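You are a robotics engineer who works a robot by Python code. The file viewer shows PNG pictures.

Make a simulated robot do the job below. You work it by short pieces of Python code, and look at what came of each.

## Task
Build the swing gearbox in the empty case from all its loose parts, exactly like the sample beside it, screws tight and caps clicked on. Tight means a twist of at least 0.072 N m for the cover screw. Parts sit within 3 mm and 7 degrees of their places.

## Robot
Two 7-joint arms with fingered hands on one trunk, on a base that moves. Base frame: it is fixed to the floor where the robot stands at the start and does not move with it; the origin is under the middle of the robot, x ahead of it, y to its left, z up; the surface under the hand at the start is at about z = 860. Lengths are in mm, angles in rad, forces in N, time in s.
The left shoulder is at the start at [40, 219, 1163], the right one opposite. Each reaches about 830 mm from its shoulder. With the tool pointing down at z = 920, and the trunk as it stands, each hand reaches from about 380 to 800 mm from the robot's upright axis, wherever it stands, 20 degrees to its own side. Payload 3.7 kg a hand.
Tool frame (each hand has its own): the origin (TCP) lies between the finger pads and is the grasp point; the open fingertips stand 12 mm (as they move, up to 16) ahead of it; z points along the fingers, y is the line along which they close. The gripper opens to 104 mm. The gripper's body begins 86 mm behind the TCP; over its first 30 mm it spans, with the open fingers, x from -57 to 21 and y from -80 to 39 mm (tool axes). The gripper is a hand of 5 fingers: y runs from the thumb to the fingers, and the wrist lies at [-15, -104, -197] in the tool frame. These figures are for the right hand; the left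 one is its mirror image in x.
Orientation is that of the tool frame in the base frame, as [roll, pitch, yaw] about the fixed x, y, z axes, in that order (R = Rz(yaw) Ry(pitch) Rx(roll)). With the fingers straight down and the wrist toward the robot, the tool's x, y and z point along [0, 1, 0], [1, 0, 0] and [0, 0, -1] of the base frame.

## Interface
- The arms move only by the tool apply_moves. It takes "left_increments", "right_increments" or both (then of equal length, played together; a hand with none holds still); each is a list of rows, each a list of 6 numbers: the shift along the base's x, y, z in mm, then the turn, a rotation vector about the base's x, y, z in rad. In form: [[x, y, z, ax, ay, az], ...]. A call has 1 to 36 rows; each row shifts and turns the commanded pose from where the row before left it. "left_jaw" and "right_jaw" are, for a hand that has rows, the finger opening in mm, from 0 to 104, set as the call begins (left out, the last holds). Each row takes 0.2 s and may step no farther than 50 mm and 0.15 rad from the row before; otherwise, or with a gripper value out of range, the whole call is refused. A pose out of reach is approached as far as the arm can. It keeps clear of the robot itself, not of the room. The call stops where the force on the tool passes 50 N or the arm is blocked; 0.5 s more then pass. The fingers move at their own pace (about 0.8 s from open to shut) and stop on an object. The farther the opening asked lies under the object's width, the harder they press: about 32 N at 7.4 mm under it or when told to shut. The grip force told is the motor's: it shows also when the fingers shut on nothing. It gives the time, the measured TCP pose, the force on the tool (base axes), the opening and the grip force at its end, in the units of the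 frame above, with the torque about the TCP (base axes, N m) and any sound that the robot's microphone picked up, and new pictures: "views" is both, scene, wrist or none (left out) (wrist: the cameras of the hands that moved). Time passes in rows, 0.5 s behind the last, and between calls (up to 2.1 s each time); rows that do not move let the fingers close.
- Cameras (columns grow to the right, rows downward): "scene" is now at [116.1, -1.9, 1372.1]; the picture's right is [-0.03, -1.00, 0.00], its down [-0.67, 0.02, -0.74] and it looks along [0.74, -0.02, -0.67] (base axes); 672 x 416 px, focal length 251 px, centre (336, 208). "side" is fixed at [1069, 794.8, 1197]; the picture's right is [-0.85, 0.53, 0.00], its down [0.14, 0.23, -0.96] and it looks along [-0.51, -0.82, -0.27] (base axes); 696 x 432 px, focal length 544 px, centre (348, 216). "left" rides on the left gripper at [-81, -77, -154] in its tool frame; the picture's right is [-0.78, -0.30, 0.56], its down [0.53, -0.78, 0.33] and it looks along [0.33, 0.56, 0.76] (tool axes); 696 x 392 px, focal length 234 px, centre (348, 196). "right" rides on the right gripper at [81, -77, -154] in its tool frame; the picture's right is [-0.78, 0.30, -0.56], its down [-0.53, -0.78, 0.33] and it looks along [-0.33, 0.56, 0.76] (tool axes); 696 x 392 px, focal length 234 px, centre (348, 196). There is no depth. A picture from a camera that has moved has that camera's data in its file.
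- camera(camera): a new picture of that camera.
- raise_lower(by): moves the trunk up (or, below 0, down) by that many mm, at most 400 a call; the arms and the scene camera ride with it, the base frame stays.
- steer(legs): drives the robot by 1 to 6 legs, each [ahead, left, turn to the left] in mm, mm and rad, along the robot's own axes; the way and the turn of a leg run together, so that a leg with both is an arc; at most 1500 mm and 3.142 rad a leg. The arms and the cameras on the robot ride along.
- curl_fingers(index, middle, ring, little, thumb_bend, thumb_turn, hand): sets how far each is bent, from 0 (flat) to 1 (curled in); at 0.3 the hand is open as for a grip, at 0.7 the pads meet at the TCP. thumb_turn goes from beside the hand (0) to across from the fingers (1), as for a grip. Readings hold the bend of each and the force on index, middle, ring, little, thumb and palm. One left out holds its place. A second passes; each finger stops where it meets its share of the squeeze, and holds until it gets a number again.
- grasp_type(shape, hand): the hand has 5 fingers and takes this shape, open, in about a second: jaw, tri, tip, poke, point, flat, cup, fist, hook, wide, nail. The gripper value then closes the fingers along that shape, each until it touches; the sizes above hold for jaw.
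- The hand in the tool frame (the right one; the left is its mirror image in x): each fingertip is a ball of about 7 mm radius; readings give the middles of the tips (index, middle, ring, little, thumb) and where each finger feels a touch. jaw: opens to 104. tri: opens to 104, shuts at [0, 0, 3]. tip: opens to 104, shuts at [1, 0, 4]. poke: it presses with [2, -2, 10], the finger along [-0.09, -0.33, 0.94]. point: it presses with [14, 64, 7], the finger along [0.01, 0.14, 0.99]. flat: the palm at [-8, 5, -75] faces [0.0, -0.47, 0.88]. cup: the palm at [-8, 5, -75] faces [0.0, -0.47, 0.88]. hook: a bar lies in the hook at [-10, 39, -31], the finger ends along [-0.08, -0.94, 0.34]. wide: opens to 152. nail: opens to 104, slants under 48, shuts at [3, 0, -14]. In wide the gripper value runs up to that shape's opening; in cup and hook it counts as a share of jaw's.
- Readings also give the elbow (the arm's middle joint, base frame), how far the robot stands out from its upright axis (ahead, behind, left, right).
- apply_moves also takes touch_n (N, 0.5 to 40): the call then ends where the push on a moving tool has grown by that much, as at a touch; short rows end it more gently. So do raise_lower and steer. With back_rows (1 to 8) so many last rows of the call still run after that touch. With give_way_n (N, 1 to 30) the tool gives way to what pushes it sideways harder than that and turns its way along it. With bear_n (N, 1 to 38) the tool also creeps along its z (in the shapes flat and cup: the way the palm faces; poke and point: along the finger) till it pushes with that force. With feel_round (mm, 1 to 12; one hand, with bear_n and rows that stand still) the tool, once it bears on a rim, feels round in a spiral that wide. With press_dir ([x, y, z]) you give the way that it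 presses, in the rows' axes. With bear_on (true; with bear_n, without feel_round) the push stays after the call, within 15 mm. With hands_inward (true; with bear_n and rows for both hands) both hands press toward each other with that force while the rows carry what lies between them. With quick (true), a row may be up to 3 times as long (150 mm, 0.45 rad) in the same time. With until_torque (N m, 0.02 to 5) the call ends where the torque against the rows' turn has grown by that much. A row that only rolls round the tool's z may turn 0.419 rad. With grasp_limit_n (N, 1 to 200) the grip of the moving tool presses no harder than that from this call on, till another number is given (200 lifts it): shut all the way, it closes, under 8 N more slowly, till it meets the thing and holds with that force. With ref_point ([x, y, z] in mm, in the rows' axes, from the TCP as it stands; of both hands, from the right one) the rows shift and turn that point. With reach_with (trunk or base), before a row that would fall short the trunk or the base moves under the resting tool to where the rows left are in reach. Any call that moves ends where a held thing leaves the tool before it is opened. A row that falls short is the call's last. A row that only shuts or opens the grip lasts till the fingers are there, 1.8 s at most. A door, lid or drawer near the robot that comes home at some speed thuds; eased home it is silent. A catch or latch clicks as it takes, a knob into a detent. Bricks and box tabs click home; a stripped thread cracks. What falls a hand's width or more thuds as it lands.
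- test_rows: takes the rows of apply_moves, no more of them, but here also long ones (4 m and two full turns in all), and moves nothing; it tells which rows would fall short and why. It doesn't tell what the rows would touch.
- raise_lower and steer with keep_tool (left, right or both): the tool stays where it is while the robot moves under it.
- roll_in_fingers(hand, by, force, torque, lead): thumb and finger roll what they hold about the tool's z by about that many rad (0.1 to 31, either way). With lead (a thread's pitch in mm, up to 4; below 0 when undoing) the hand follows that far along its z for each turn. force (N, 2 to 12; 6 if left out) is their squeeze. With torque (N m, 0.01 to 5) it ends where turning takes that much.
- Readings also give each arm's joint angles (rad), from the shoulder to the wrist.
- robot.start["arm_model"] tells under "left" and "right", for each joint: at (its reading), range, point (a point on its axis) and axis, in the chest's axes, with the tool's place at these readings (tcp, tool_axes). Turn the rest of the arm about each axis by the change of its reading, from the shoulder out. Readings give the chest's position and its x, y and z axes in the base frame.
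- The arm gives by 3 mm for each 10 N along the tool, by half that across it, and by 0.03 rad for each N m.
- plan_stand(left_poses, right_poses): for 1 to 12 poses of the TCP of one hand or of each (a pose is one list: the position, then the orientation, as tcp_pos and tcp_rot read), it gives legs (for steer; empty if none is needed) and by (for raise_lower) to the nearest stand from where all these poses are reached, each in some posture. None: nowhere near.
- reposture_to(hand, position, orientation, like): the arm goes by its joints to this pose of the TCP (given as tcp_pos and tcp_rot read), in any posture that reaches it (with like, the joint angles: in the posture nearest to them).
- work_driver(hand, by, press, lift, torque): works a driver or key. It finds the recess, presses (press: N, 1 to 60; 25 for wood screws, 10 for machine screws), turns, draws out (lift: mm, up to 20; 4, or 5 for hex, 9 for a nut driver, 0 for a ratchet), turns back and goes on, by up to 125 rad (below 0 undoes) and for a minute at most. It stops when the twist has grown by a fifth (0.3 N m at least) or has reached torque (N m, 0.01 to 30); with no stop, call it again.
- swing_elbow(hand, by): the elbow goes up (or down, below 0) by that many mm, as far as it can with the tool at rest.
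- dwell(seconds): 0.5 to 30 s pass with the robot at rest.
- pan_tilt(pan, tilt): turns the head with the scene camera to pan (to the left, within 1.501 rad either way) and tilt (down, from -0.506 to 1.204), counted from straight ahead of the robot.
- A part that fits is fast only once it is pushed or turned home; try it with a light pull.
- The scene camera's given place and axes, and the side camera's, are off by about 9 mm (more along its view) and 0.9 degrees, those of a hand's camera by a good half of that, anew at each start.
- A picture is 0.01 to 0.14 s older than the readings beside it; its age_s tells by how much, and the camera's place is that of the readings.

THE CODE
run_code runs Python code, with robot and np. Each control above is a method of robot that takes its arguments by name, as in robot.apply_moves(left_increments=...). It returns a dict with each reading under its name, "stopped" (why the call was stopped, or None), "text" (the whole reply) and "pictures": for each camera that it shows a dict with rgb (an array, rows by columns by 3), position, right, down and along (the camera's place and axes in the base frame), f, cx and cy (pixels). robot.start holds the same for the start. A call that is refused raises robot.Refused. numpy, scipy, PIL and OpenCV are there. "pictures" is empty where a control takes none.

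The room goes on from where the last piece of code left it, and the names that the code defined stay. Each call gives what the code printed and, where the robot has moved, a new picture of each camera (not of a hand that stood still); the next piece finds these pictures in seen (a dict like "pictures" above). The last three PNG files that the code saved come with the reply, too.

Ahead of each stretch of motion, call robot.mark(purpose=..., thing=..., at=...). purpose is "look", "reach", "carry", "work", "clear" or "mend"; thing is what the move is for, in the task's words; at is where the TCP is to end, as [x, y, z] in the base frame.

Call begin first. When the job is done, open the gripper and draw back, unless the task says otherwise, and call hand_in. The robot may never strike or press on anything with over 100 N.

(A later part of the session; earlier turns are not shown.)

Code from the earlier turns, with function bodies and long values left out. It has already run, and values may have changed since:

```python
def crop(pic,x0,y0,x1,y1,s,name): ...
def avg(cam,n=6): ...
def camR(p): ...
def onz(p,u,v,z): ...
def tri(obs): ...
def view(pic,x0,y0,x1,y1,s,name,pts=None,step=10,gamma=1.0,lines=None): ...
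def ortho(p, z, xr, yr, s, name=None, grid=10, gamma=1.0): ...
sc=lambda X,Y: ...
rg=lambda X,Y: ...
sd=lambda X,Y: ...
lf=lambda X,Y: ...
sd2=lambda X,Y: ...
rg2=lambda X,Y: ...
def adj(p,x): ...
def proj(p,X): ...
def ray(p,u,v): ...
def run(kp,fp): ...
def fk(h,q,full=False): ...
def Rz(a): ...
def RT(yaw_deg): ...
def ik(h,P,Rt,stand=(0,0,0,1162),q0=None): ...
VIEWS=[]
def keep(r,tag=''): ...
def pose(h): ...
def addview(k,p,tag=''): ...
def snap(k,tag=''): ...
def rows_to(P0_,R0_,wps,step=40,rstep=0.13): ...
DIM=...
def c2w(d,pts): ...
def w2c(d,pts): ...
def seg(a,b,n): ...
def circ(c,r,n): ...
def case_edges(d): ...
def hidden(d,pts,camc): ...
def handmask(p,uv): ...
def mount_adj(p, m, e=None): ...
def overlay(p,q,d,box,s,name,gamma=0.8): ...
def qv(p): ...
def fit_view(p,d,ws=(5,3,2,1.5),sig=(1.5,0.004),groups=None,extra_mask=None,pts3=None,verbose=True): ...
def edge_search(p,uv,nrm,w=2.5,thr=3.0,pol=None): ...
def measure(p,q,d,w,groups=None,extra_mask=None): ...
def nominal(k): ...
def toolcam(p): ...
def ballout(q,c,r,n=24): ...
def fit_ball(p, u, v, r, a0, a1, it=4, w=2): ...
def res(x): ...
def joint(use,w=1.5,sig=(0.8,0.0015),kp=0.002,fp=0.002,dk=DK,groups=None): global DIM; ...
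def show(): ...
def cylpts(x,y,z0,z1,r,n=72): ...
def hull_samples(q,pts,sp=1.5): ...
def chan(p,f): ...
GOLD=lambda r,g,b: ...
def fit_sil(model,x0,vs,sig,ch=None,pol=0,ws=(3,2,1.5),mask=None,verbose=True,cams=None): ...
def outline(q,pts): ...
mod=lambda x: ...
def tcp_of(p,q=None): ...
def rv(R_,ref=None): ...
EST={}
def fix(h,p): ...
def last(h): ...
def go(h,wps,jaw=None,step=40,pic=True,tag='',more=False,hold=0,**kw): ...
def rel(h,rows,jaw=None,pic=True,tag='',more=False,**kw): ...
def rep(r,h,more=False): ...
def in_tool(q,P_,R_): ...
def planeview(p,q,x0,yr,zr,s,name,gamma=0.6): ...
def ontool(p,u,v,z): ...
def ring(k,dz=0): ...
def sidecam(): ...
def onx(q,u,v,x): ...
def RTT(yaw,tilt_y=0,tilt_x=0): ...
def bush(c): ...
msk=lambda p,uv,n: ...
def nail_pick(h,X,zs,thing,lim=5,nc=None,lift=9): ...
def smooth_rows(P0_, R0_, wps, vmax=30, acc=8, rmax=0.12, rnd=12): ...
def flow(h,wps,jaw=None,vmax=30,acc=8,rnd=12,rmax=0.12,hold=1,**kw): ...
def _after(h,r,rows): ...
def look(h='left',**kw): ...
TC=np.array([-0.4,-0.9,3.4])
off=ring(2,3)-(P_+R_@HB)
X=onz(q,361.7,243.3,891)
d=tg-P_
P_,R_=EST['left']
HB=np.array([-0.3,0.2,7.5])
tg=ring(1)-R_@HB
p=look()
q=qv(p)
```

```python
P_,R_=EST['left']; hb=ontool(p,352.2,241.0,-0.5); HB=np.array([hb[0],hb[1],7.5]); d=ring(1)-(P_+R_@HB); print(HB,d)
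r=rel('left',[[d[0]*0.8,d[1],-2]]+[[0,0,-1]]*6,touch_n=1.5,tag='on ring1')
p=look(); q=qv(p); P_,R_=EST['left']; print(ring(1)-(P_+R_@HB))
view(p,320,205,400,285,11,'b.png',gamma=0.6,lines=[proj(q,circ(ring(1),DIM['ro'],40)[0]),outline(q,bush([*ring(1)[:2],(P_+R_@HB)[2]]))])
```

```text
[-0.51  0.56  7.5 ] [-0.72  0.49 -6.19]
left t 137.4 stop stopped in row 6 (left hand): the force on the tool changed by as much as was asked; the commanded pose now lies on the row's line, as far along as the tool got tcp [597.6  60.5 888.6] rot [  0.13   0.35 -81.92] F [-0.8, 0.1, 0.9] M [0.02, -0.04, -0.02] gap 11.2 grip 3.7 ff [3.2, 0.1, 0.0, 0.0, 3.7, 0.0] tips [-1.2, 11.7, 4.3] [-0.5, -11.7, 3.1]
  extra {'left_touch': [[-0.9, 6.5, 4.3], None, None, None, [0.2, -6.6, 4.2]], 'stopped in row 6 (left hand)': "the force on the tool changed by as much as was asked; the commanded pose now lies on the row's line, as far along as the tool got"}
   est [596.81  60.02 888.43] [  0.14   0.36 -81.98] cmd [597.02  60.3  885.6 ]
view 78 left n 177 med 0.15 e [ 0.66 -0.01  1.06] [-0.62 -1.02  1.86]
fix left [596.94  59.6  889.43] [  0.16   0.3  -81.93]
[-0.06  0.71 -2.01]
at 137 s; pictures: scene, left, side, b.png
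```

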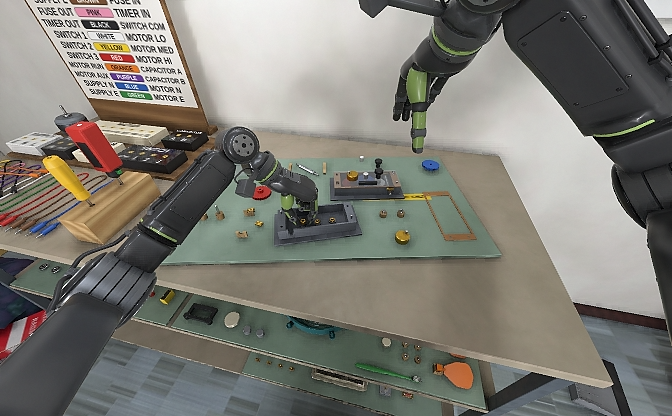

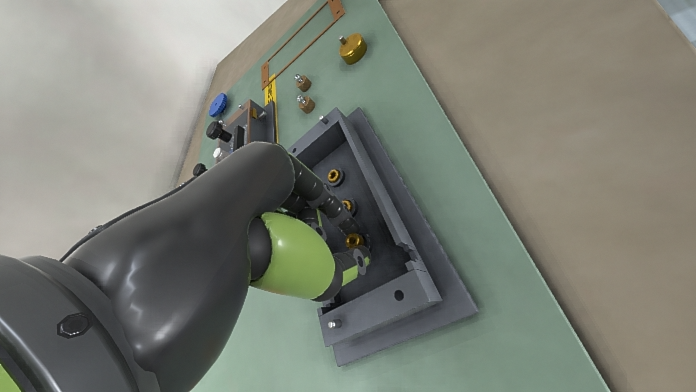

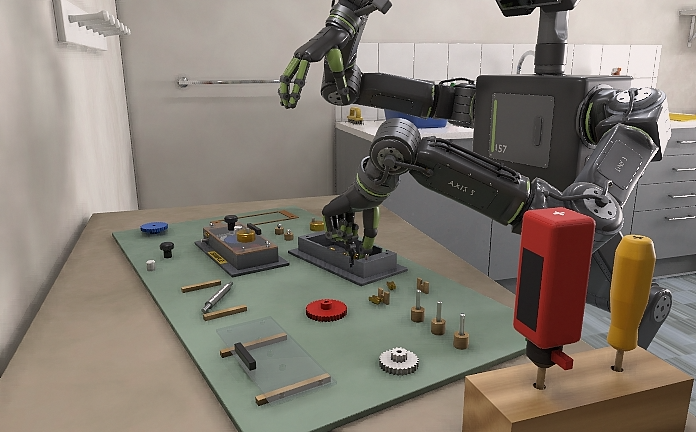

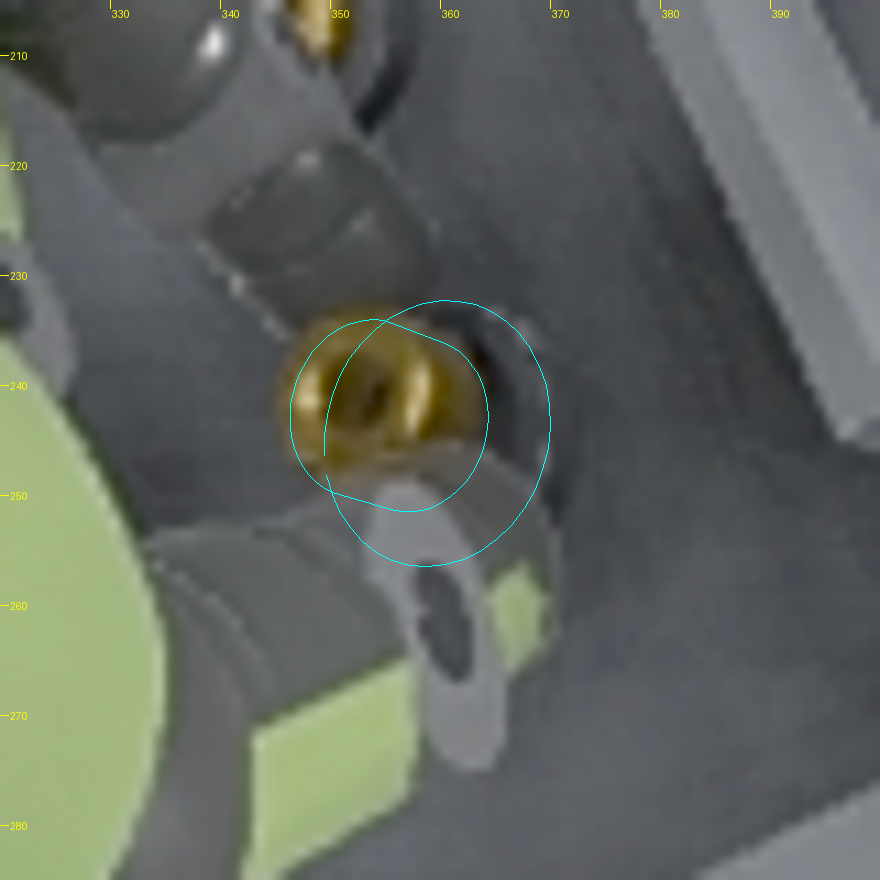

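```python
r=rel('left',[[-0.1,0.7,0.2]],pic=False)
robot.mark(purpose='clear',thing='third bushing',at=[597,60,912])
r=rel('left',[[0,0,0],[0,0,0],[0,0,2],[0,0,8],[0,0,13]],jaw=18,tag='ring1 released')
p=look(); q=qv(p)
view(p,300,160,440,330,6,'a.png',gamma=0.6,lines=[proj(q,circ(ring(k,2.6),5.3,40)[0]) for k in(1,2,3)])
view(VIEWS[68],285,85,385,185,10,'b.png',gamma=0.8)
view(VIEWS[1],405,280,480,355,12,'c.png',gamma=0.8)
```

```text
left t 137.9 stop None tcp [595.3  61.7 889.9] rot [  0.13   0.35 -81.92] F [0.3, 0.8, 0.8] M [-0.01, 0.0, -0.04] gap 11.2 grip 3.1 ff [3.3, 0.0, 0.0, 0.1, 3.2, 0.0] tips [-1.2, 11.7, 4.3] [-0.5, -11.7, 3.1]
  extra {'left_touch': [[-1.6, 5.8, 4.2], None, None, None, [-0.7, -6.1, 4.1]]}
   est [596.07  61.   889.76] [  0.15   0.33 -81.93] cmd [596.84  60.3  889.63]
left t 140.2 stop None tcp [595.9  61.2 912.4] rot [  0.13   0.35 -81.92] F [-0.3, 0.3, 0.0] M [0.0, -0.02, 0.01] gap 17.1 grip 0.0 ff [0.0, 0.1, 0.0, 0.0, 0.0, 0.0] tips [0.2, 16.5, 4.2] [0.3, -17.2, 2.8]
   est [596.16  60.9  912.72] [  0.13   0.34 -81.94] cmd [596.07  61.   912.76]
view 79 left n 186 med 0.15 e [-0.35 -0.51  0.13] [ 0.01 -0.29  0.79]
fix left [596.27  60.03 913.12] [  0.12   0.36 -81.93]
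at 140 s; pictures: scene, left, side, a.png, b.png, c.png
```

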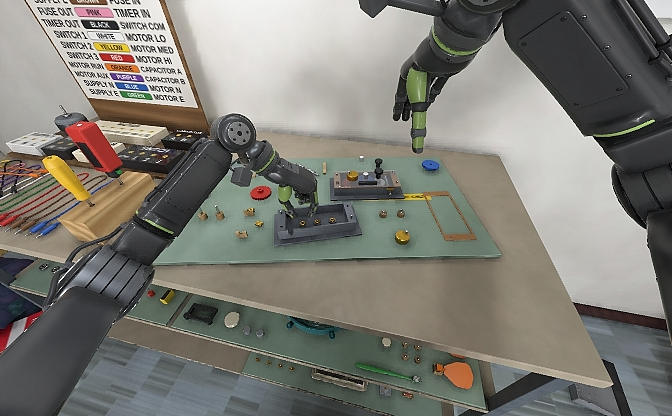

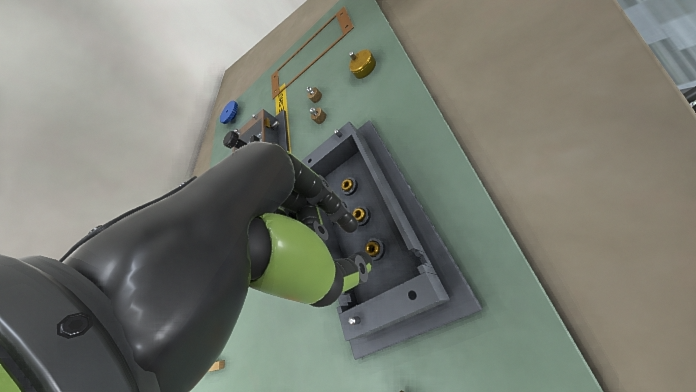

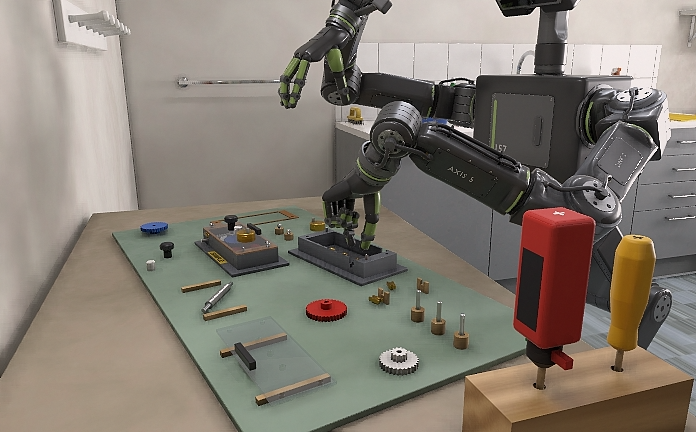

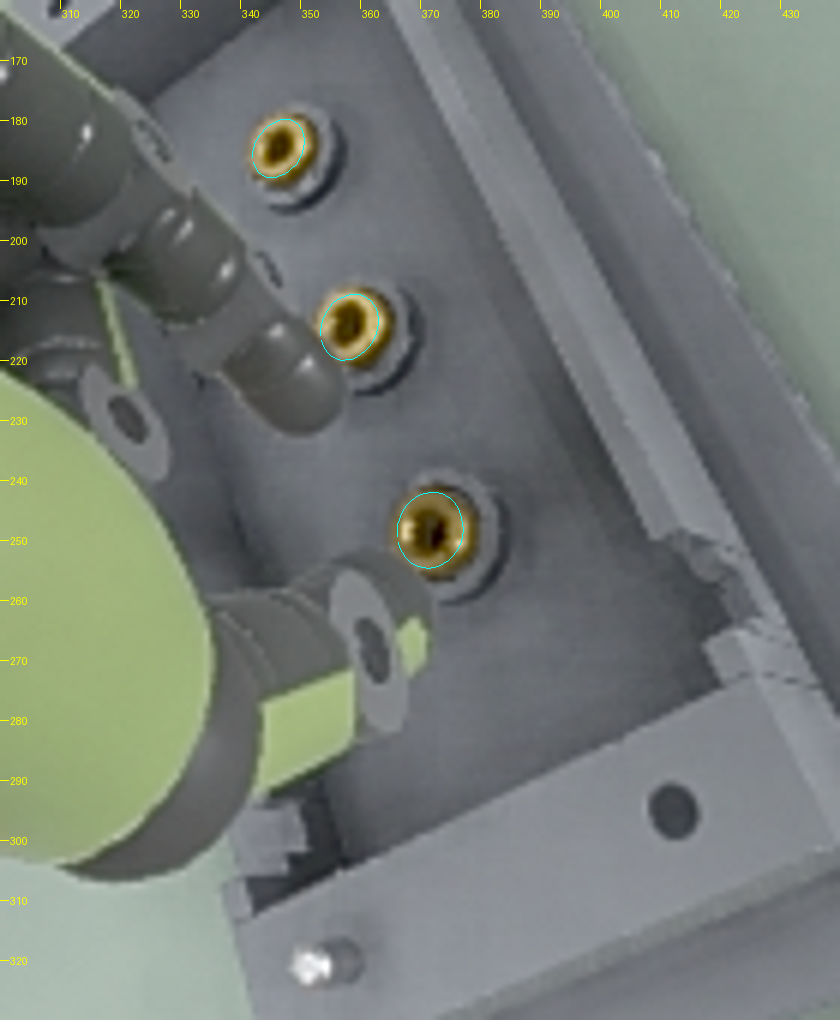

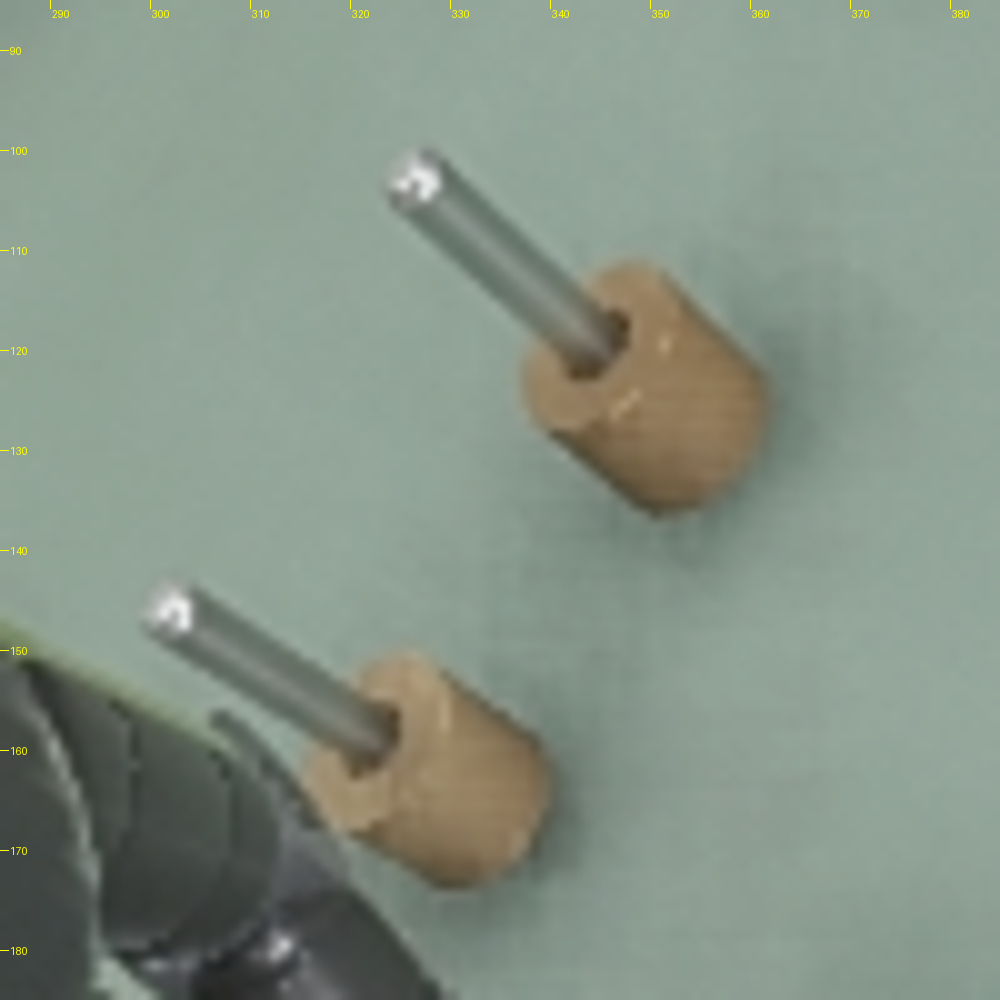

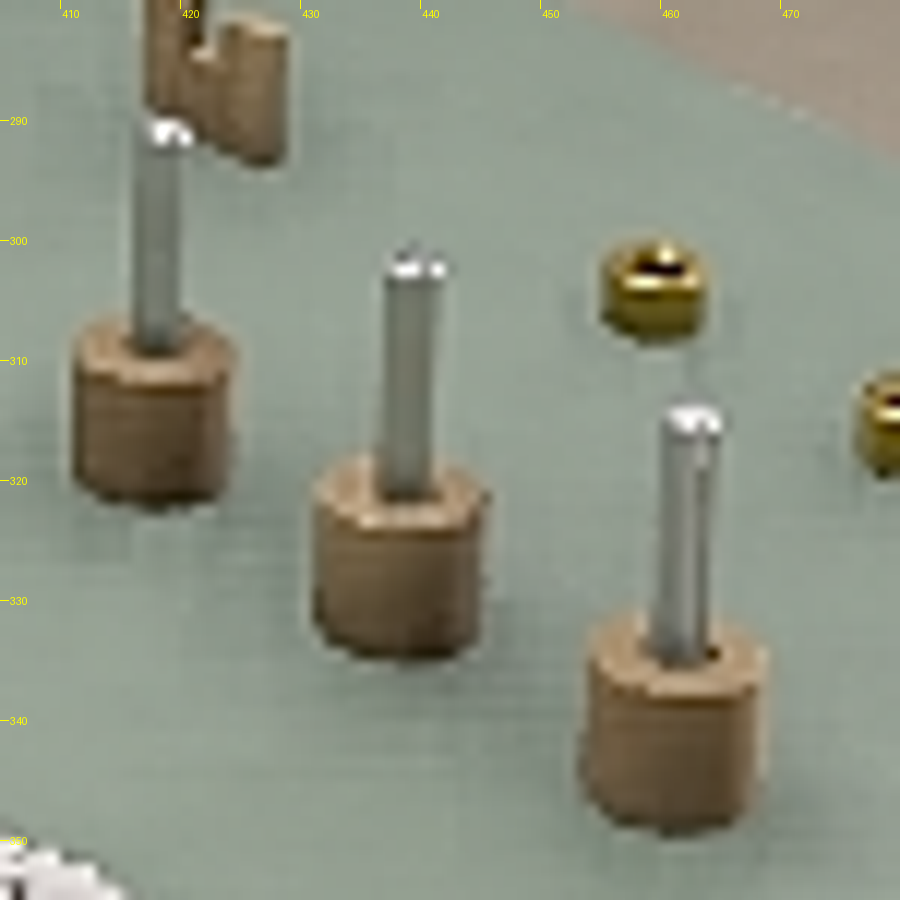

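```python
for i in (5,7,9,14,24): fit_view(VIEWS[i],DIM,sig=(0.8,0.0015),verbose=False)
SH3,e=tri([(qv(VIEWS[68]),326.3,103.0),(qv(VIEWS[1]),418.8,290.6),(qv(VIEWS[9]),319.6,170.2),(qv(VIEWS[7]),356.1,189.6),(qv(VIEWS[5]),382.6,182.6),(qv(VIEWS[14]),318,161.5)]);print(SH3,e)
SH2,e=tri([(qv(VIEWS[68]),301.8,146.0),(qv(VIEWS[1]),439.4,301.8),(qv(VIEWS[5]),361,197.3)]);print(SH2,e)
SH1,e=tri([(qv(VIEWS[1]),462.7,314.5),(qv(VIEWS[5]),340.8,210.4)]);print(SH1,e)
print('holder',tri([(qv(VIEWS[68]),344.7,119.5),(qv(VIEWS[1]),418,308.7)]))
NB=np.array([-2.7,-1.3,-14.3])  # between the balls of the nail pinch
Rg=RT(0); tg=SH3+[0,0,-3.5]-Rg@NB; P_=EST['left'][0]; print(tg)
robot.mark(purpose='reach',thing='first shaft',at=tg.round().tolist())
r=flow('left',[(P_+[0,3,18],None),(tg+[0,-4,44],Rg)],vmax=42,acc=14,rmax=0.14,jaw=60,grasp_limit_n=20,pic=False,hold=0)
r=keep(robot.grasp_type(shape='nail',hand='left'))
r=flow('left',[(tg+[0,0,16],None)],vmax=5,acc=2,jaw=18,tag='nail over s3')
p=look(); q=qv(p)
def rod(top,L=26,r=2.5): 
    top=np.asarray(top,float); return np.vstack([circ(top,r-0.8,24)[0],circ(top-[0,0,0.8],r,24)[0],circ(top-[0,0,L],r,24)[0]])
view(p,310,190,400,290,10,'a.png',gamma=0.7,lines=[outline(q,rod(SH3))])
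```

```text
[634.53 270.61 910.96] [[0.1, -0.6], [0.8, 0.6], [-0.1, -0.6], [0.1, 0.0], [0.0, -0.1], [-0.3, -0.2]]
[634.95 312.47 911.17] [[0.0, -0.8], [1.0, 0.5], [0.0, -0.5]]
[635.41 354.23 911.42] [[0.6, 0.1], [0.2, -0.4]]
holder (array([635.21, 270.2 , 885.04]), [[-0.2, -0.8], [0.4, 0.4]])
[635.83 273.31 893.16]
rows 13
left t 143.6 stop None tcp [635.4 271.5 937. ] rot [ 0.11 -0.15 -0.22] F [-0.5, -0.3, -0.5] M [0.03, 0.01, -0.01] gap 59.7 grip 0.0 ff [0.1, 0.1, 0.0, 0.0, 0.0, 0.0] tips [-0.2, 37.1, 4.4] [0.5, -38.2, 3.4]
   est [635.62 270.4  937.08] [ 0.06 -0.07 -0.11] cmd [635.83 269.31 937.16]
rows 9
left t 146.9 stop None tcp [635.7 272.8 907.8] rot [ 0.11 -0.15 -0.22] F [0.0, 0.0, 1.1] M [0.02, -0.02, 0.0] gap 17.2 grip 0.0 ff [0.1, 0.1, 0.0, 0.0, 0.1, 0.0] tips [-2.8, 16.1, -13.8] [-1.9, -16.4, -15.6]
   est [635.63 272.69 908.65] [ 0.1  -0.08 -0.19] cmd [635.83 273.31 909.16]
view 80 left n 57 med 0.11 e [ 0.06 -0.27 -0.01] [-0.26 -0.42  0.25]
fix left [635.4  271.47 908.82] [ 0.13 -0.04 -0.24]
at 147 s; pictures: scene, left, side, a.png
```

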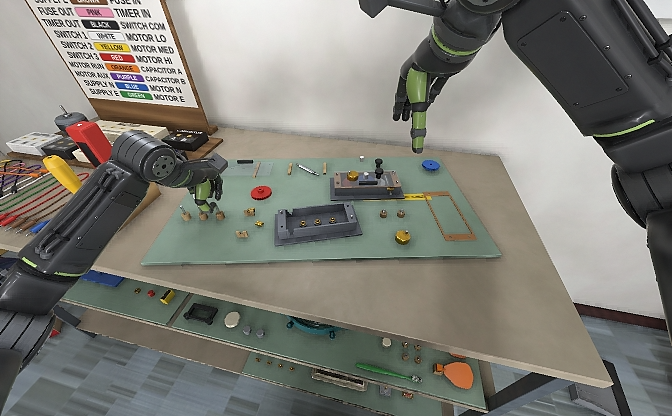

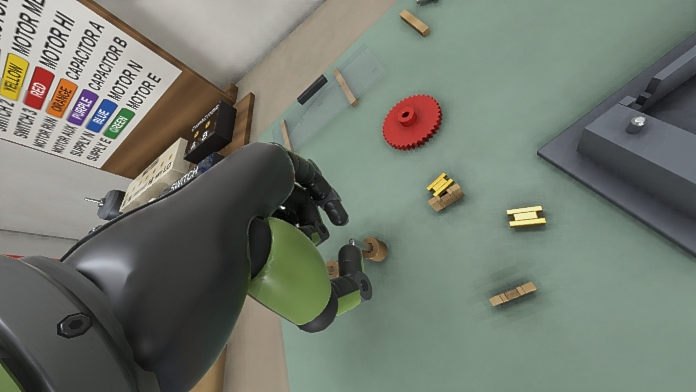

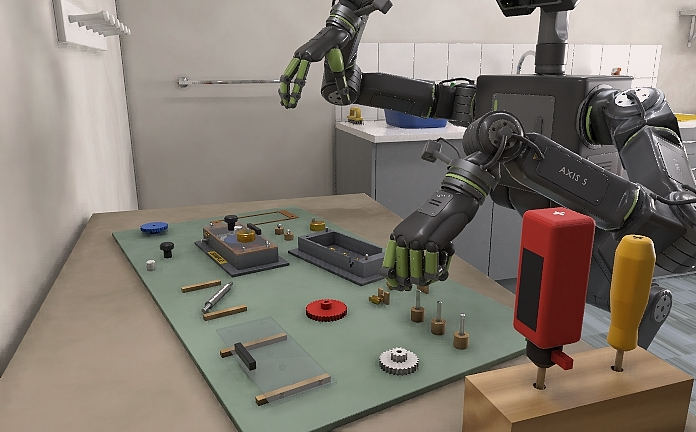

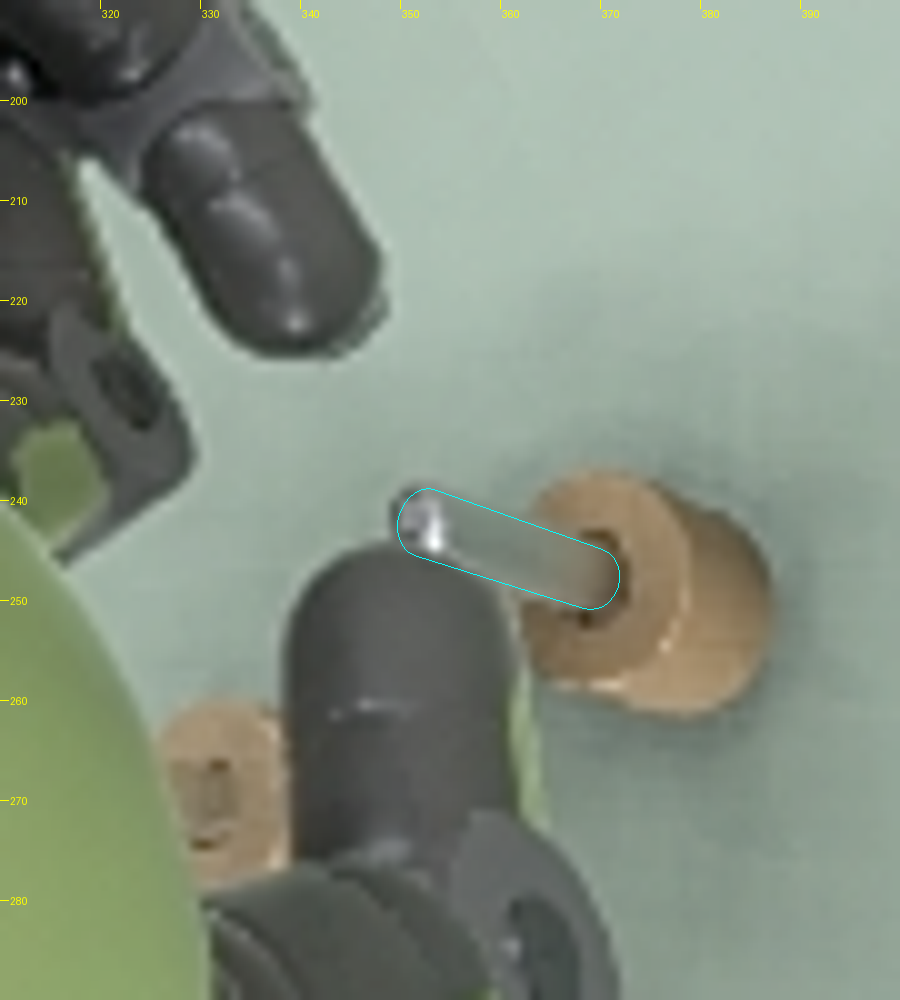

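```python
P_,R_=EST['left']; X=onz(q,351.7,241.9,911.2); NB=np.array([-2.8,-1.3,-14.3]); tg=X+[0,0,-3.5]-R_@NB; d=tg-P_; print(X,d)
r=rel('left',[[d[0],d[1],-7],[0,0,d[2]+7+2.5],[0,0,-2.5],[0,0,0]],tag='at s3')
p=look(); view(p,320,200,385,270,13,'a.png',gamma=0.7,pts=proj(toolcam(p),NB+[0,0,-3.5]))
r=rel('left',[[0,0,0]]*5,jaw=0,grasp_limit_n=5,tag='shut s3')
view(last('left'),320,200,385,270,13,'b.png',gamma=0.7)
view(snap('side'),375,255,465,330,12,'c.png',gamma=0.7)
```

```text
[634.63 270.63 911.2 ] [  0.54   1.99 -15.41]
left t 147.9 stop None tcp [635.1 274.5 893.2] rot [ 0.11 -0.15 -0.22] F [-0.5, 0.2, 0.3] M [-0.03, 0.03, 0.01] gap 17.8 grip 0.0 ff [0.0, 0.0, 0.1, 0.0, 0.0, 0.0] tips [-2.8, 16.1, -13.8] [-1.9, -16.4, -15.6]
   est [635.43 273.85 893.35] [ 0.13 -0.07 -0.22] cmd [635.95 273.46 893.41]
view 81 left n 44 med 0.07 e [0.35 0.67 0.1 ] [0.49 0.01 0.16]
fix left [635.39 274.47 893.57] [ 0.16 -0.04 -0.17]
left t 150.1 stop None tcp [635.2 274.8 892.7] rot [ 0.11 -0.15 -0.22] F [1.2, 0.8, -0.8] M [-0.02, -0.02, -0.01] gap 1.4 grip 5.4 ff [4.8, 0.0, 0.0, 0.1, 4.1, 0.0] tips [-3.9, 5.7, -14.1] [-3.0, -12.1, -15.4]
  extra {'left_mean force': [0.3, 0.02, 0.09], 'left_touch': [[-4.0, 0.8, -11.2], None, None, None, [-3.4, -5.1, -15.3]], 'right_mean force': [0.14, -0.15, 0.13]}
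   est [635.28 274.39 893.15] [ 0.13 -0.07 -0.19] cmd [635.39 274.47 893.57]
at 150 s; pictures: scene, left, side, a.png, b.png, c.png
```

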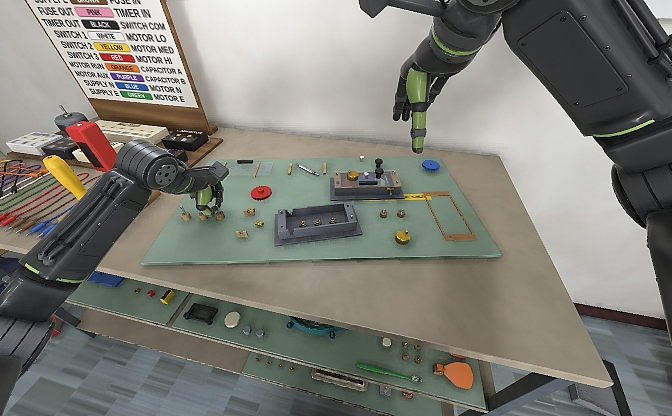

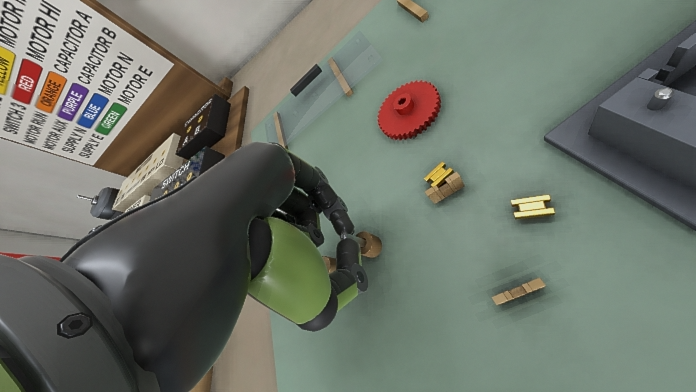

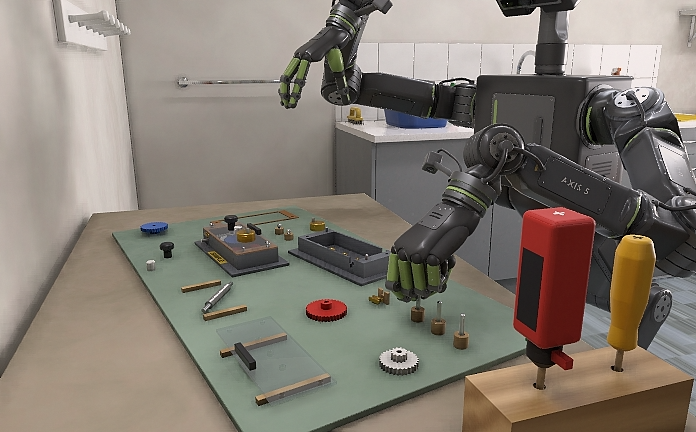

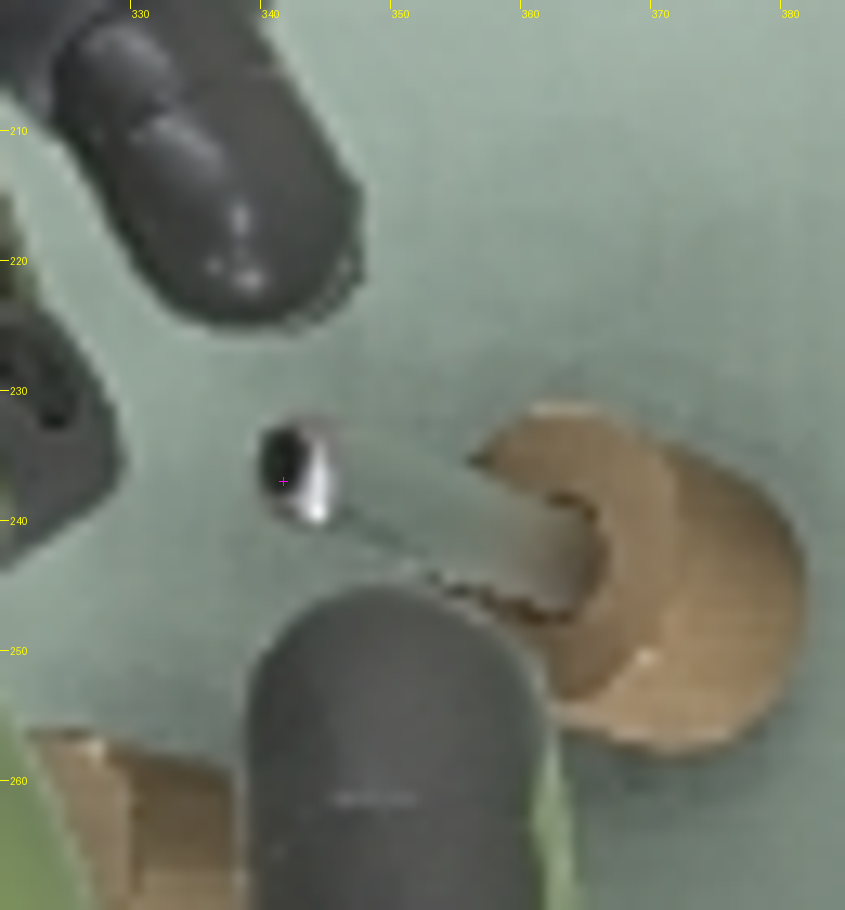

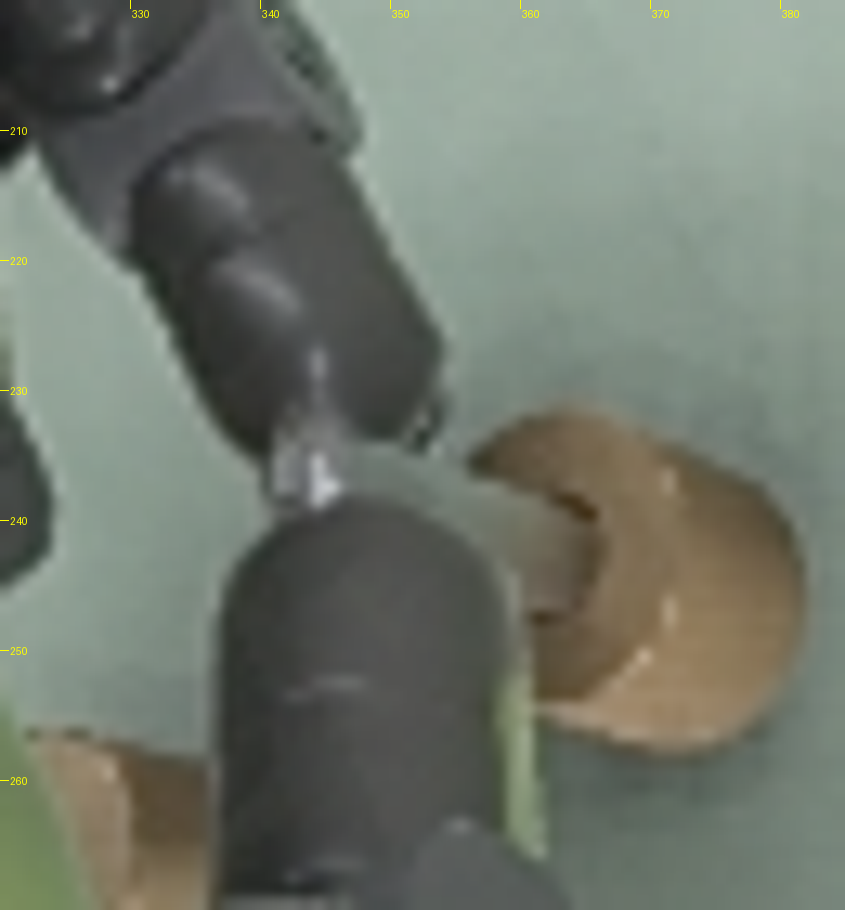

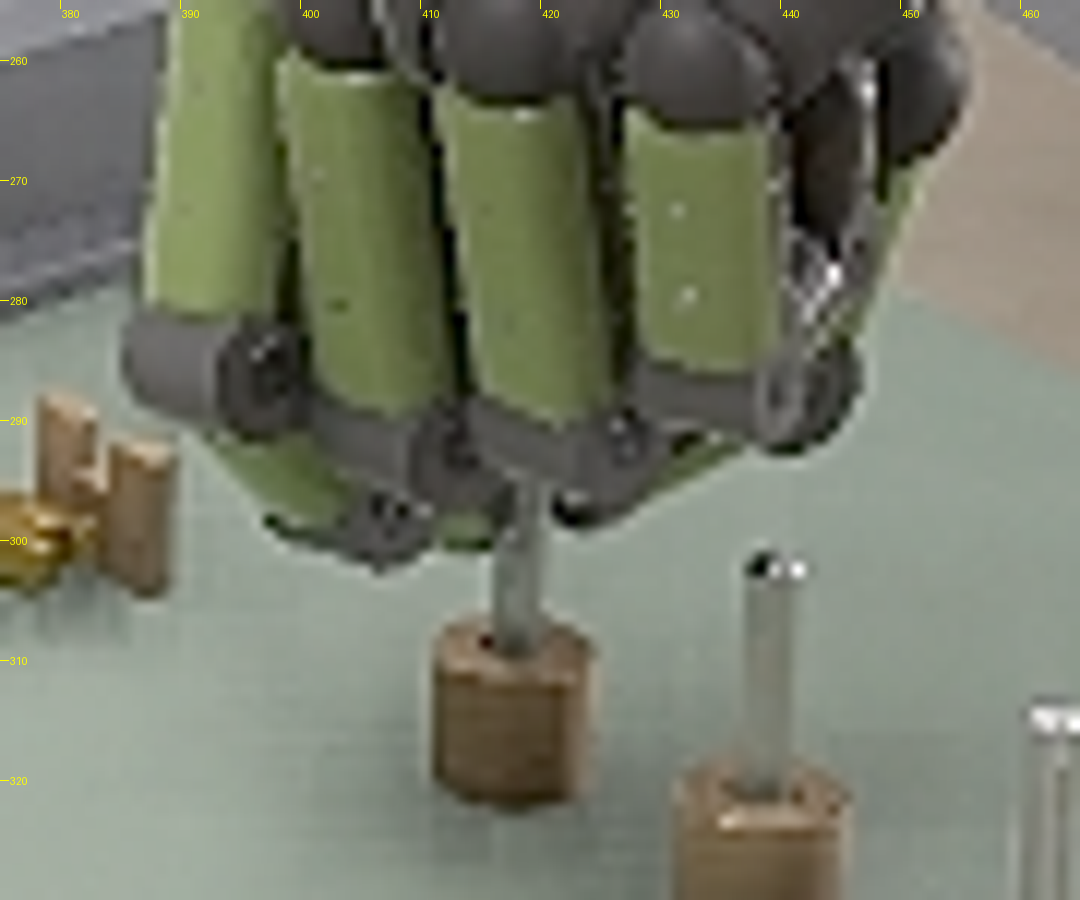

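```python
robot.mark(purpose='carry',thing='first shaft',at=[635,274,917])
r=rel('left',[[0,0,2],[0,0,4],[0,0,5],[0,0,5],[0,0,5],[0,0,3],[0,0,0]],tag='s3 up')
p=look(); view(p,320,200,400,280,12,'b.png',gamma=0.7)
ps=snap('side'); view(ps,375,245,465,330,12,'c.png',gamma=0.7)
```

```text
left t 151.6 stop None tcp [635.9 275.3 917.4] rot [ 0.11 -0.03 -0.22] F [0.2, 1.1, 0.1] M [-0.03, 0.04, 0.01] gap 1.2 grip 5.2 ff [4.0, 0.0, 0.1, 0.0, 4.0, 0.0] tips [-3.9, 5.7, -14.1] [-3.0, -12.1, -15.4]
  extra {'left_touch': [[-4.6, 0.6, -12.8], None, None, None, [-3.3, -5.4, -14.4]]}
   est [635.36 274.9  917.43] [ 0.1  -0.04 -0.22] cmd [635.28 274.39 917.15]
view 84 left n 57 med 0.09 e [ 0.47 -0.   -0.98] [ 0.07 -0.15  0.33]
fix left [635.39 275.2  916.87] [ 0.05  0.01 -0.24]
at 152 s; pictures: scene, left, side, b.png, c.png
```

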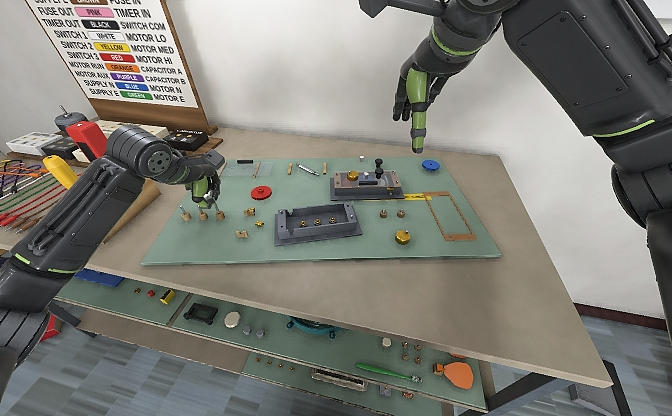

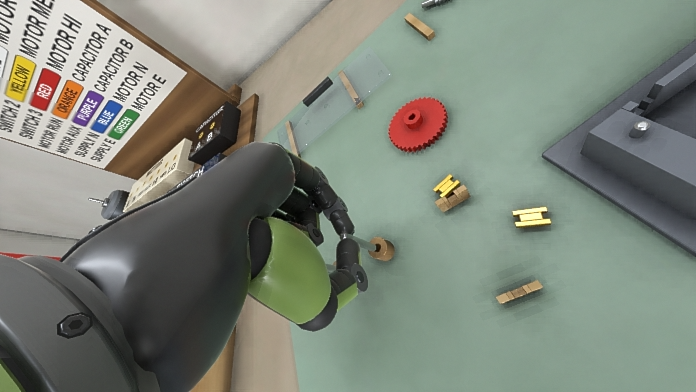

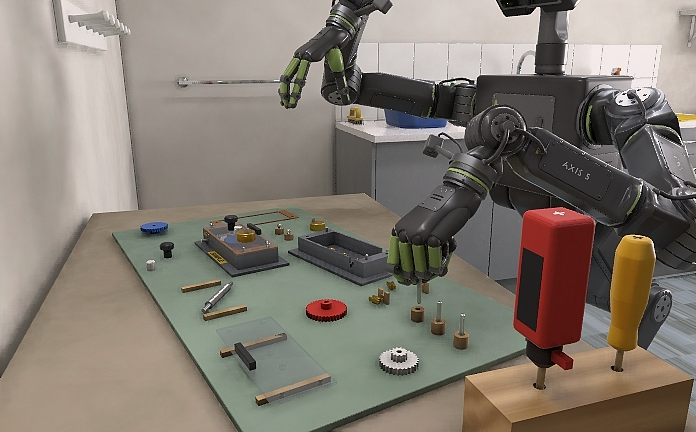

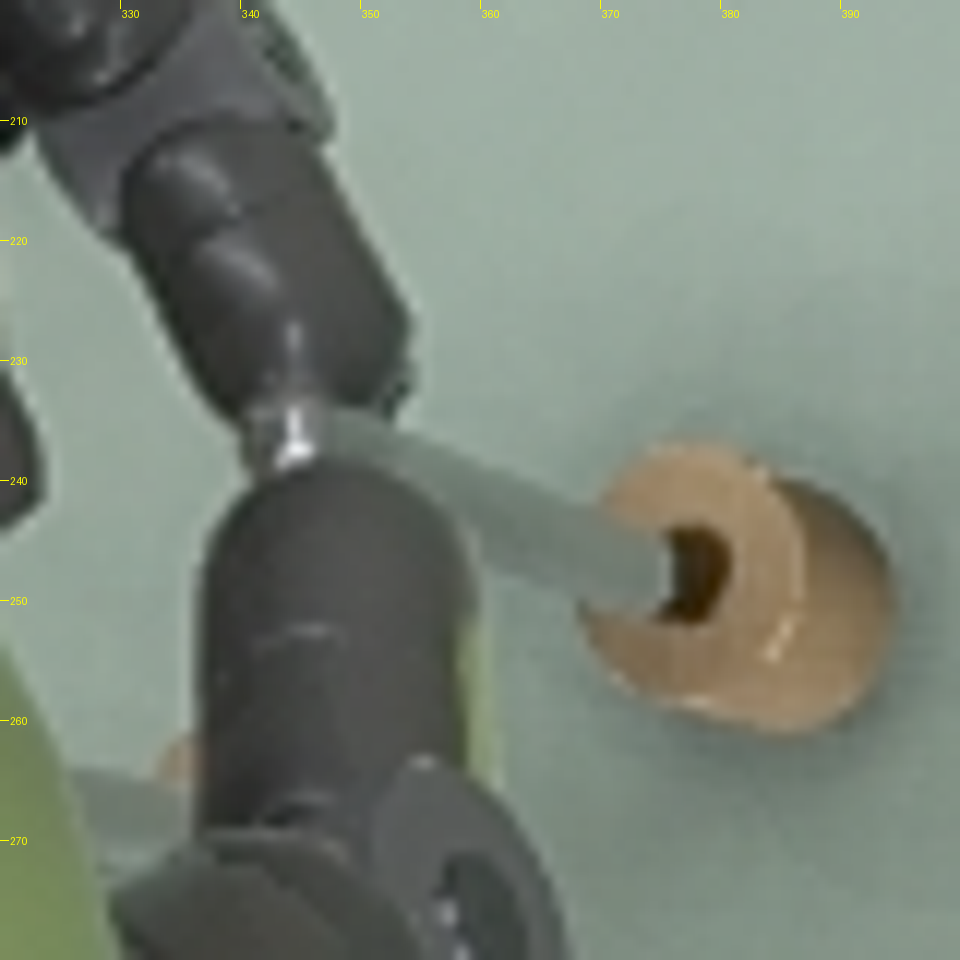

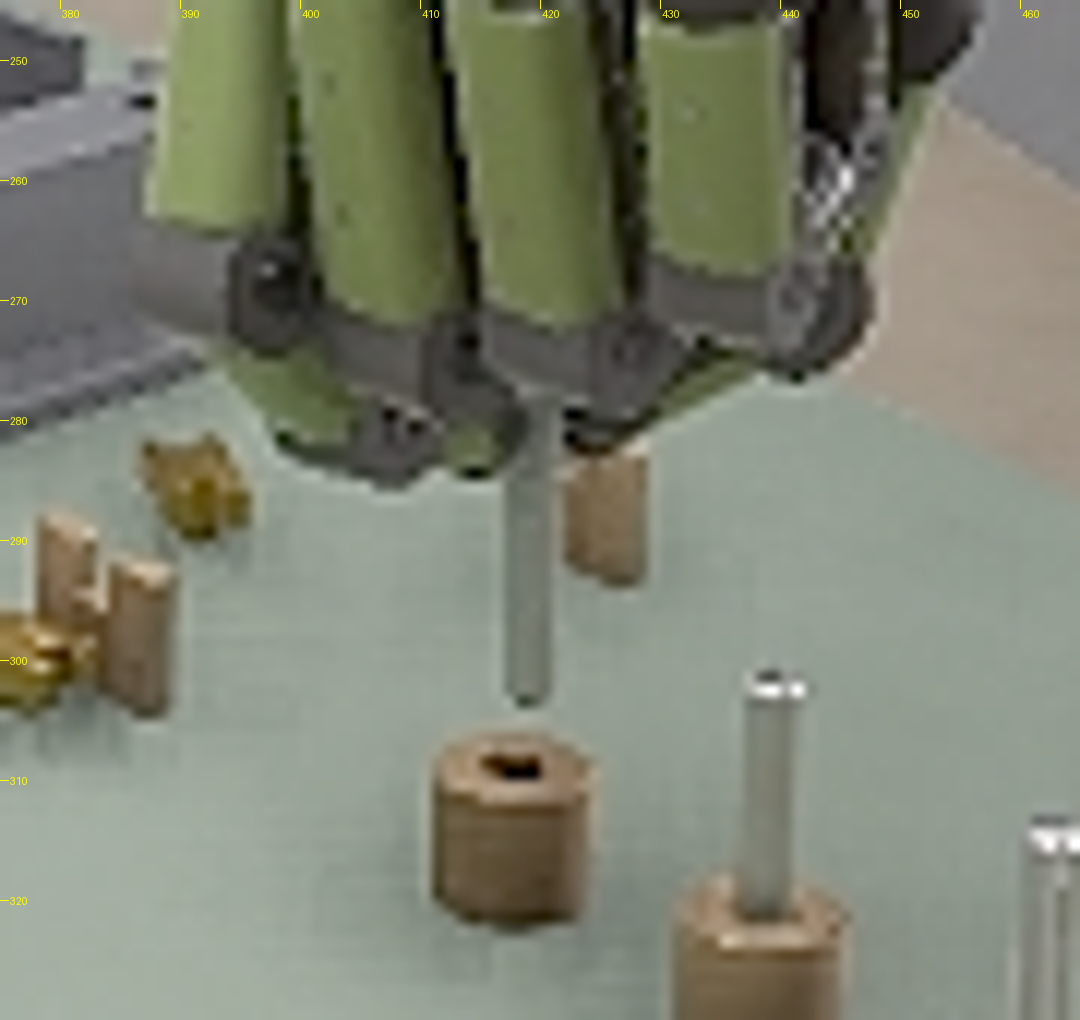

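```python
P_,R_=EST['left']; X,e=tri([(qv(p),374.0,248.3),(qv(VIEWS[1]),419.6,303.7)]); HE=R_.T@(X-P_); print(X,e,HE)
print(ontool(p,374.0,248.3,23.0), 'top',ontool(p,342.8,236.5,-18))
HE=ontool(p,374.0,248.3,23.0)
BT=2.6
Rg=RT(0); tg=ring(3,BT)-Rg@HE; print(tg)
robot.mark(purpose='carry',thing='first shaft',at=(tg-[0,0,8]).round().tolist())
r=flow('left',[(P_+[0,-10,24],None),(tg+[0,0,36],Rg),(tg+[0,0,6],None)],vmax=26,acc=6,tag='shaft over ring3')
p=look(); q=qv(p); P_,R_=EST['left']
view(p,325,205,405,285,12,'b.png',gamma=0.7,lines=[proj(q,circ(ring(3,BT),5.3,40)[0]),proj(q,circ(P_+R_@HE,1.7,20)[0])])
view(snap('side'),290,190,380,270,12,'c.png',gamma=0.7)
```

```text
[632.85 270.45 892.41] [[0.2, -0.7], [0.4, 0.0]] [-4.78 -2.51 24.45]
[-5.   -3.54 23.  ] top [ -3.76  -1.45 -18.  ]
[610.07  -6.67 905.51]
rows 18
left t 156.0 stop None tcp [609.2  -6.6 912.4] rot [ 0.06 -0.09  0.18] F [0.7, 0.3, 0.3] M [-0.01, 0.02, 0.01] gap 1.2 grip 5.5 ff [4.0, 0.0, 0.0, 0.0, 3.9, 0.0] tips [-3.9, 5.7, -14.1] [-3.0, -12.1, -15.4]
  extra {'left_touch': [[-4.1, 0.9, -13.6], None, None, None, [-3.1, -4.8, -15.0]]}
   est [609.71  -7.23 912.25] [ 0.07 -0.01  0.08] cmd [610.07  -6.67 911.51]
view 86 left n 192 med 0.25 e [-0.24  0.1  -0.41] [ 1.38 -1.22  0.61]
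fix left [609.62  -8.27 912.87] [ 0.26 -0.01  0.11]
at 156 s; pictures: scene, left, side, b.png, c.png
```

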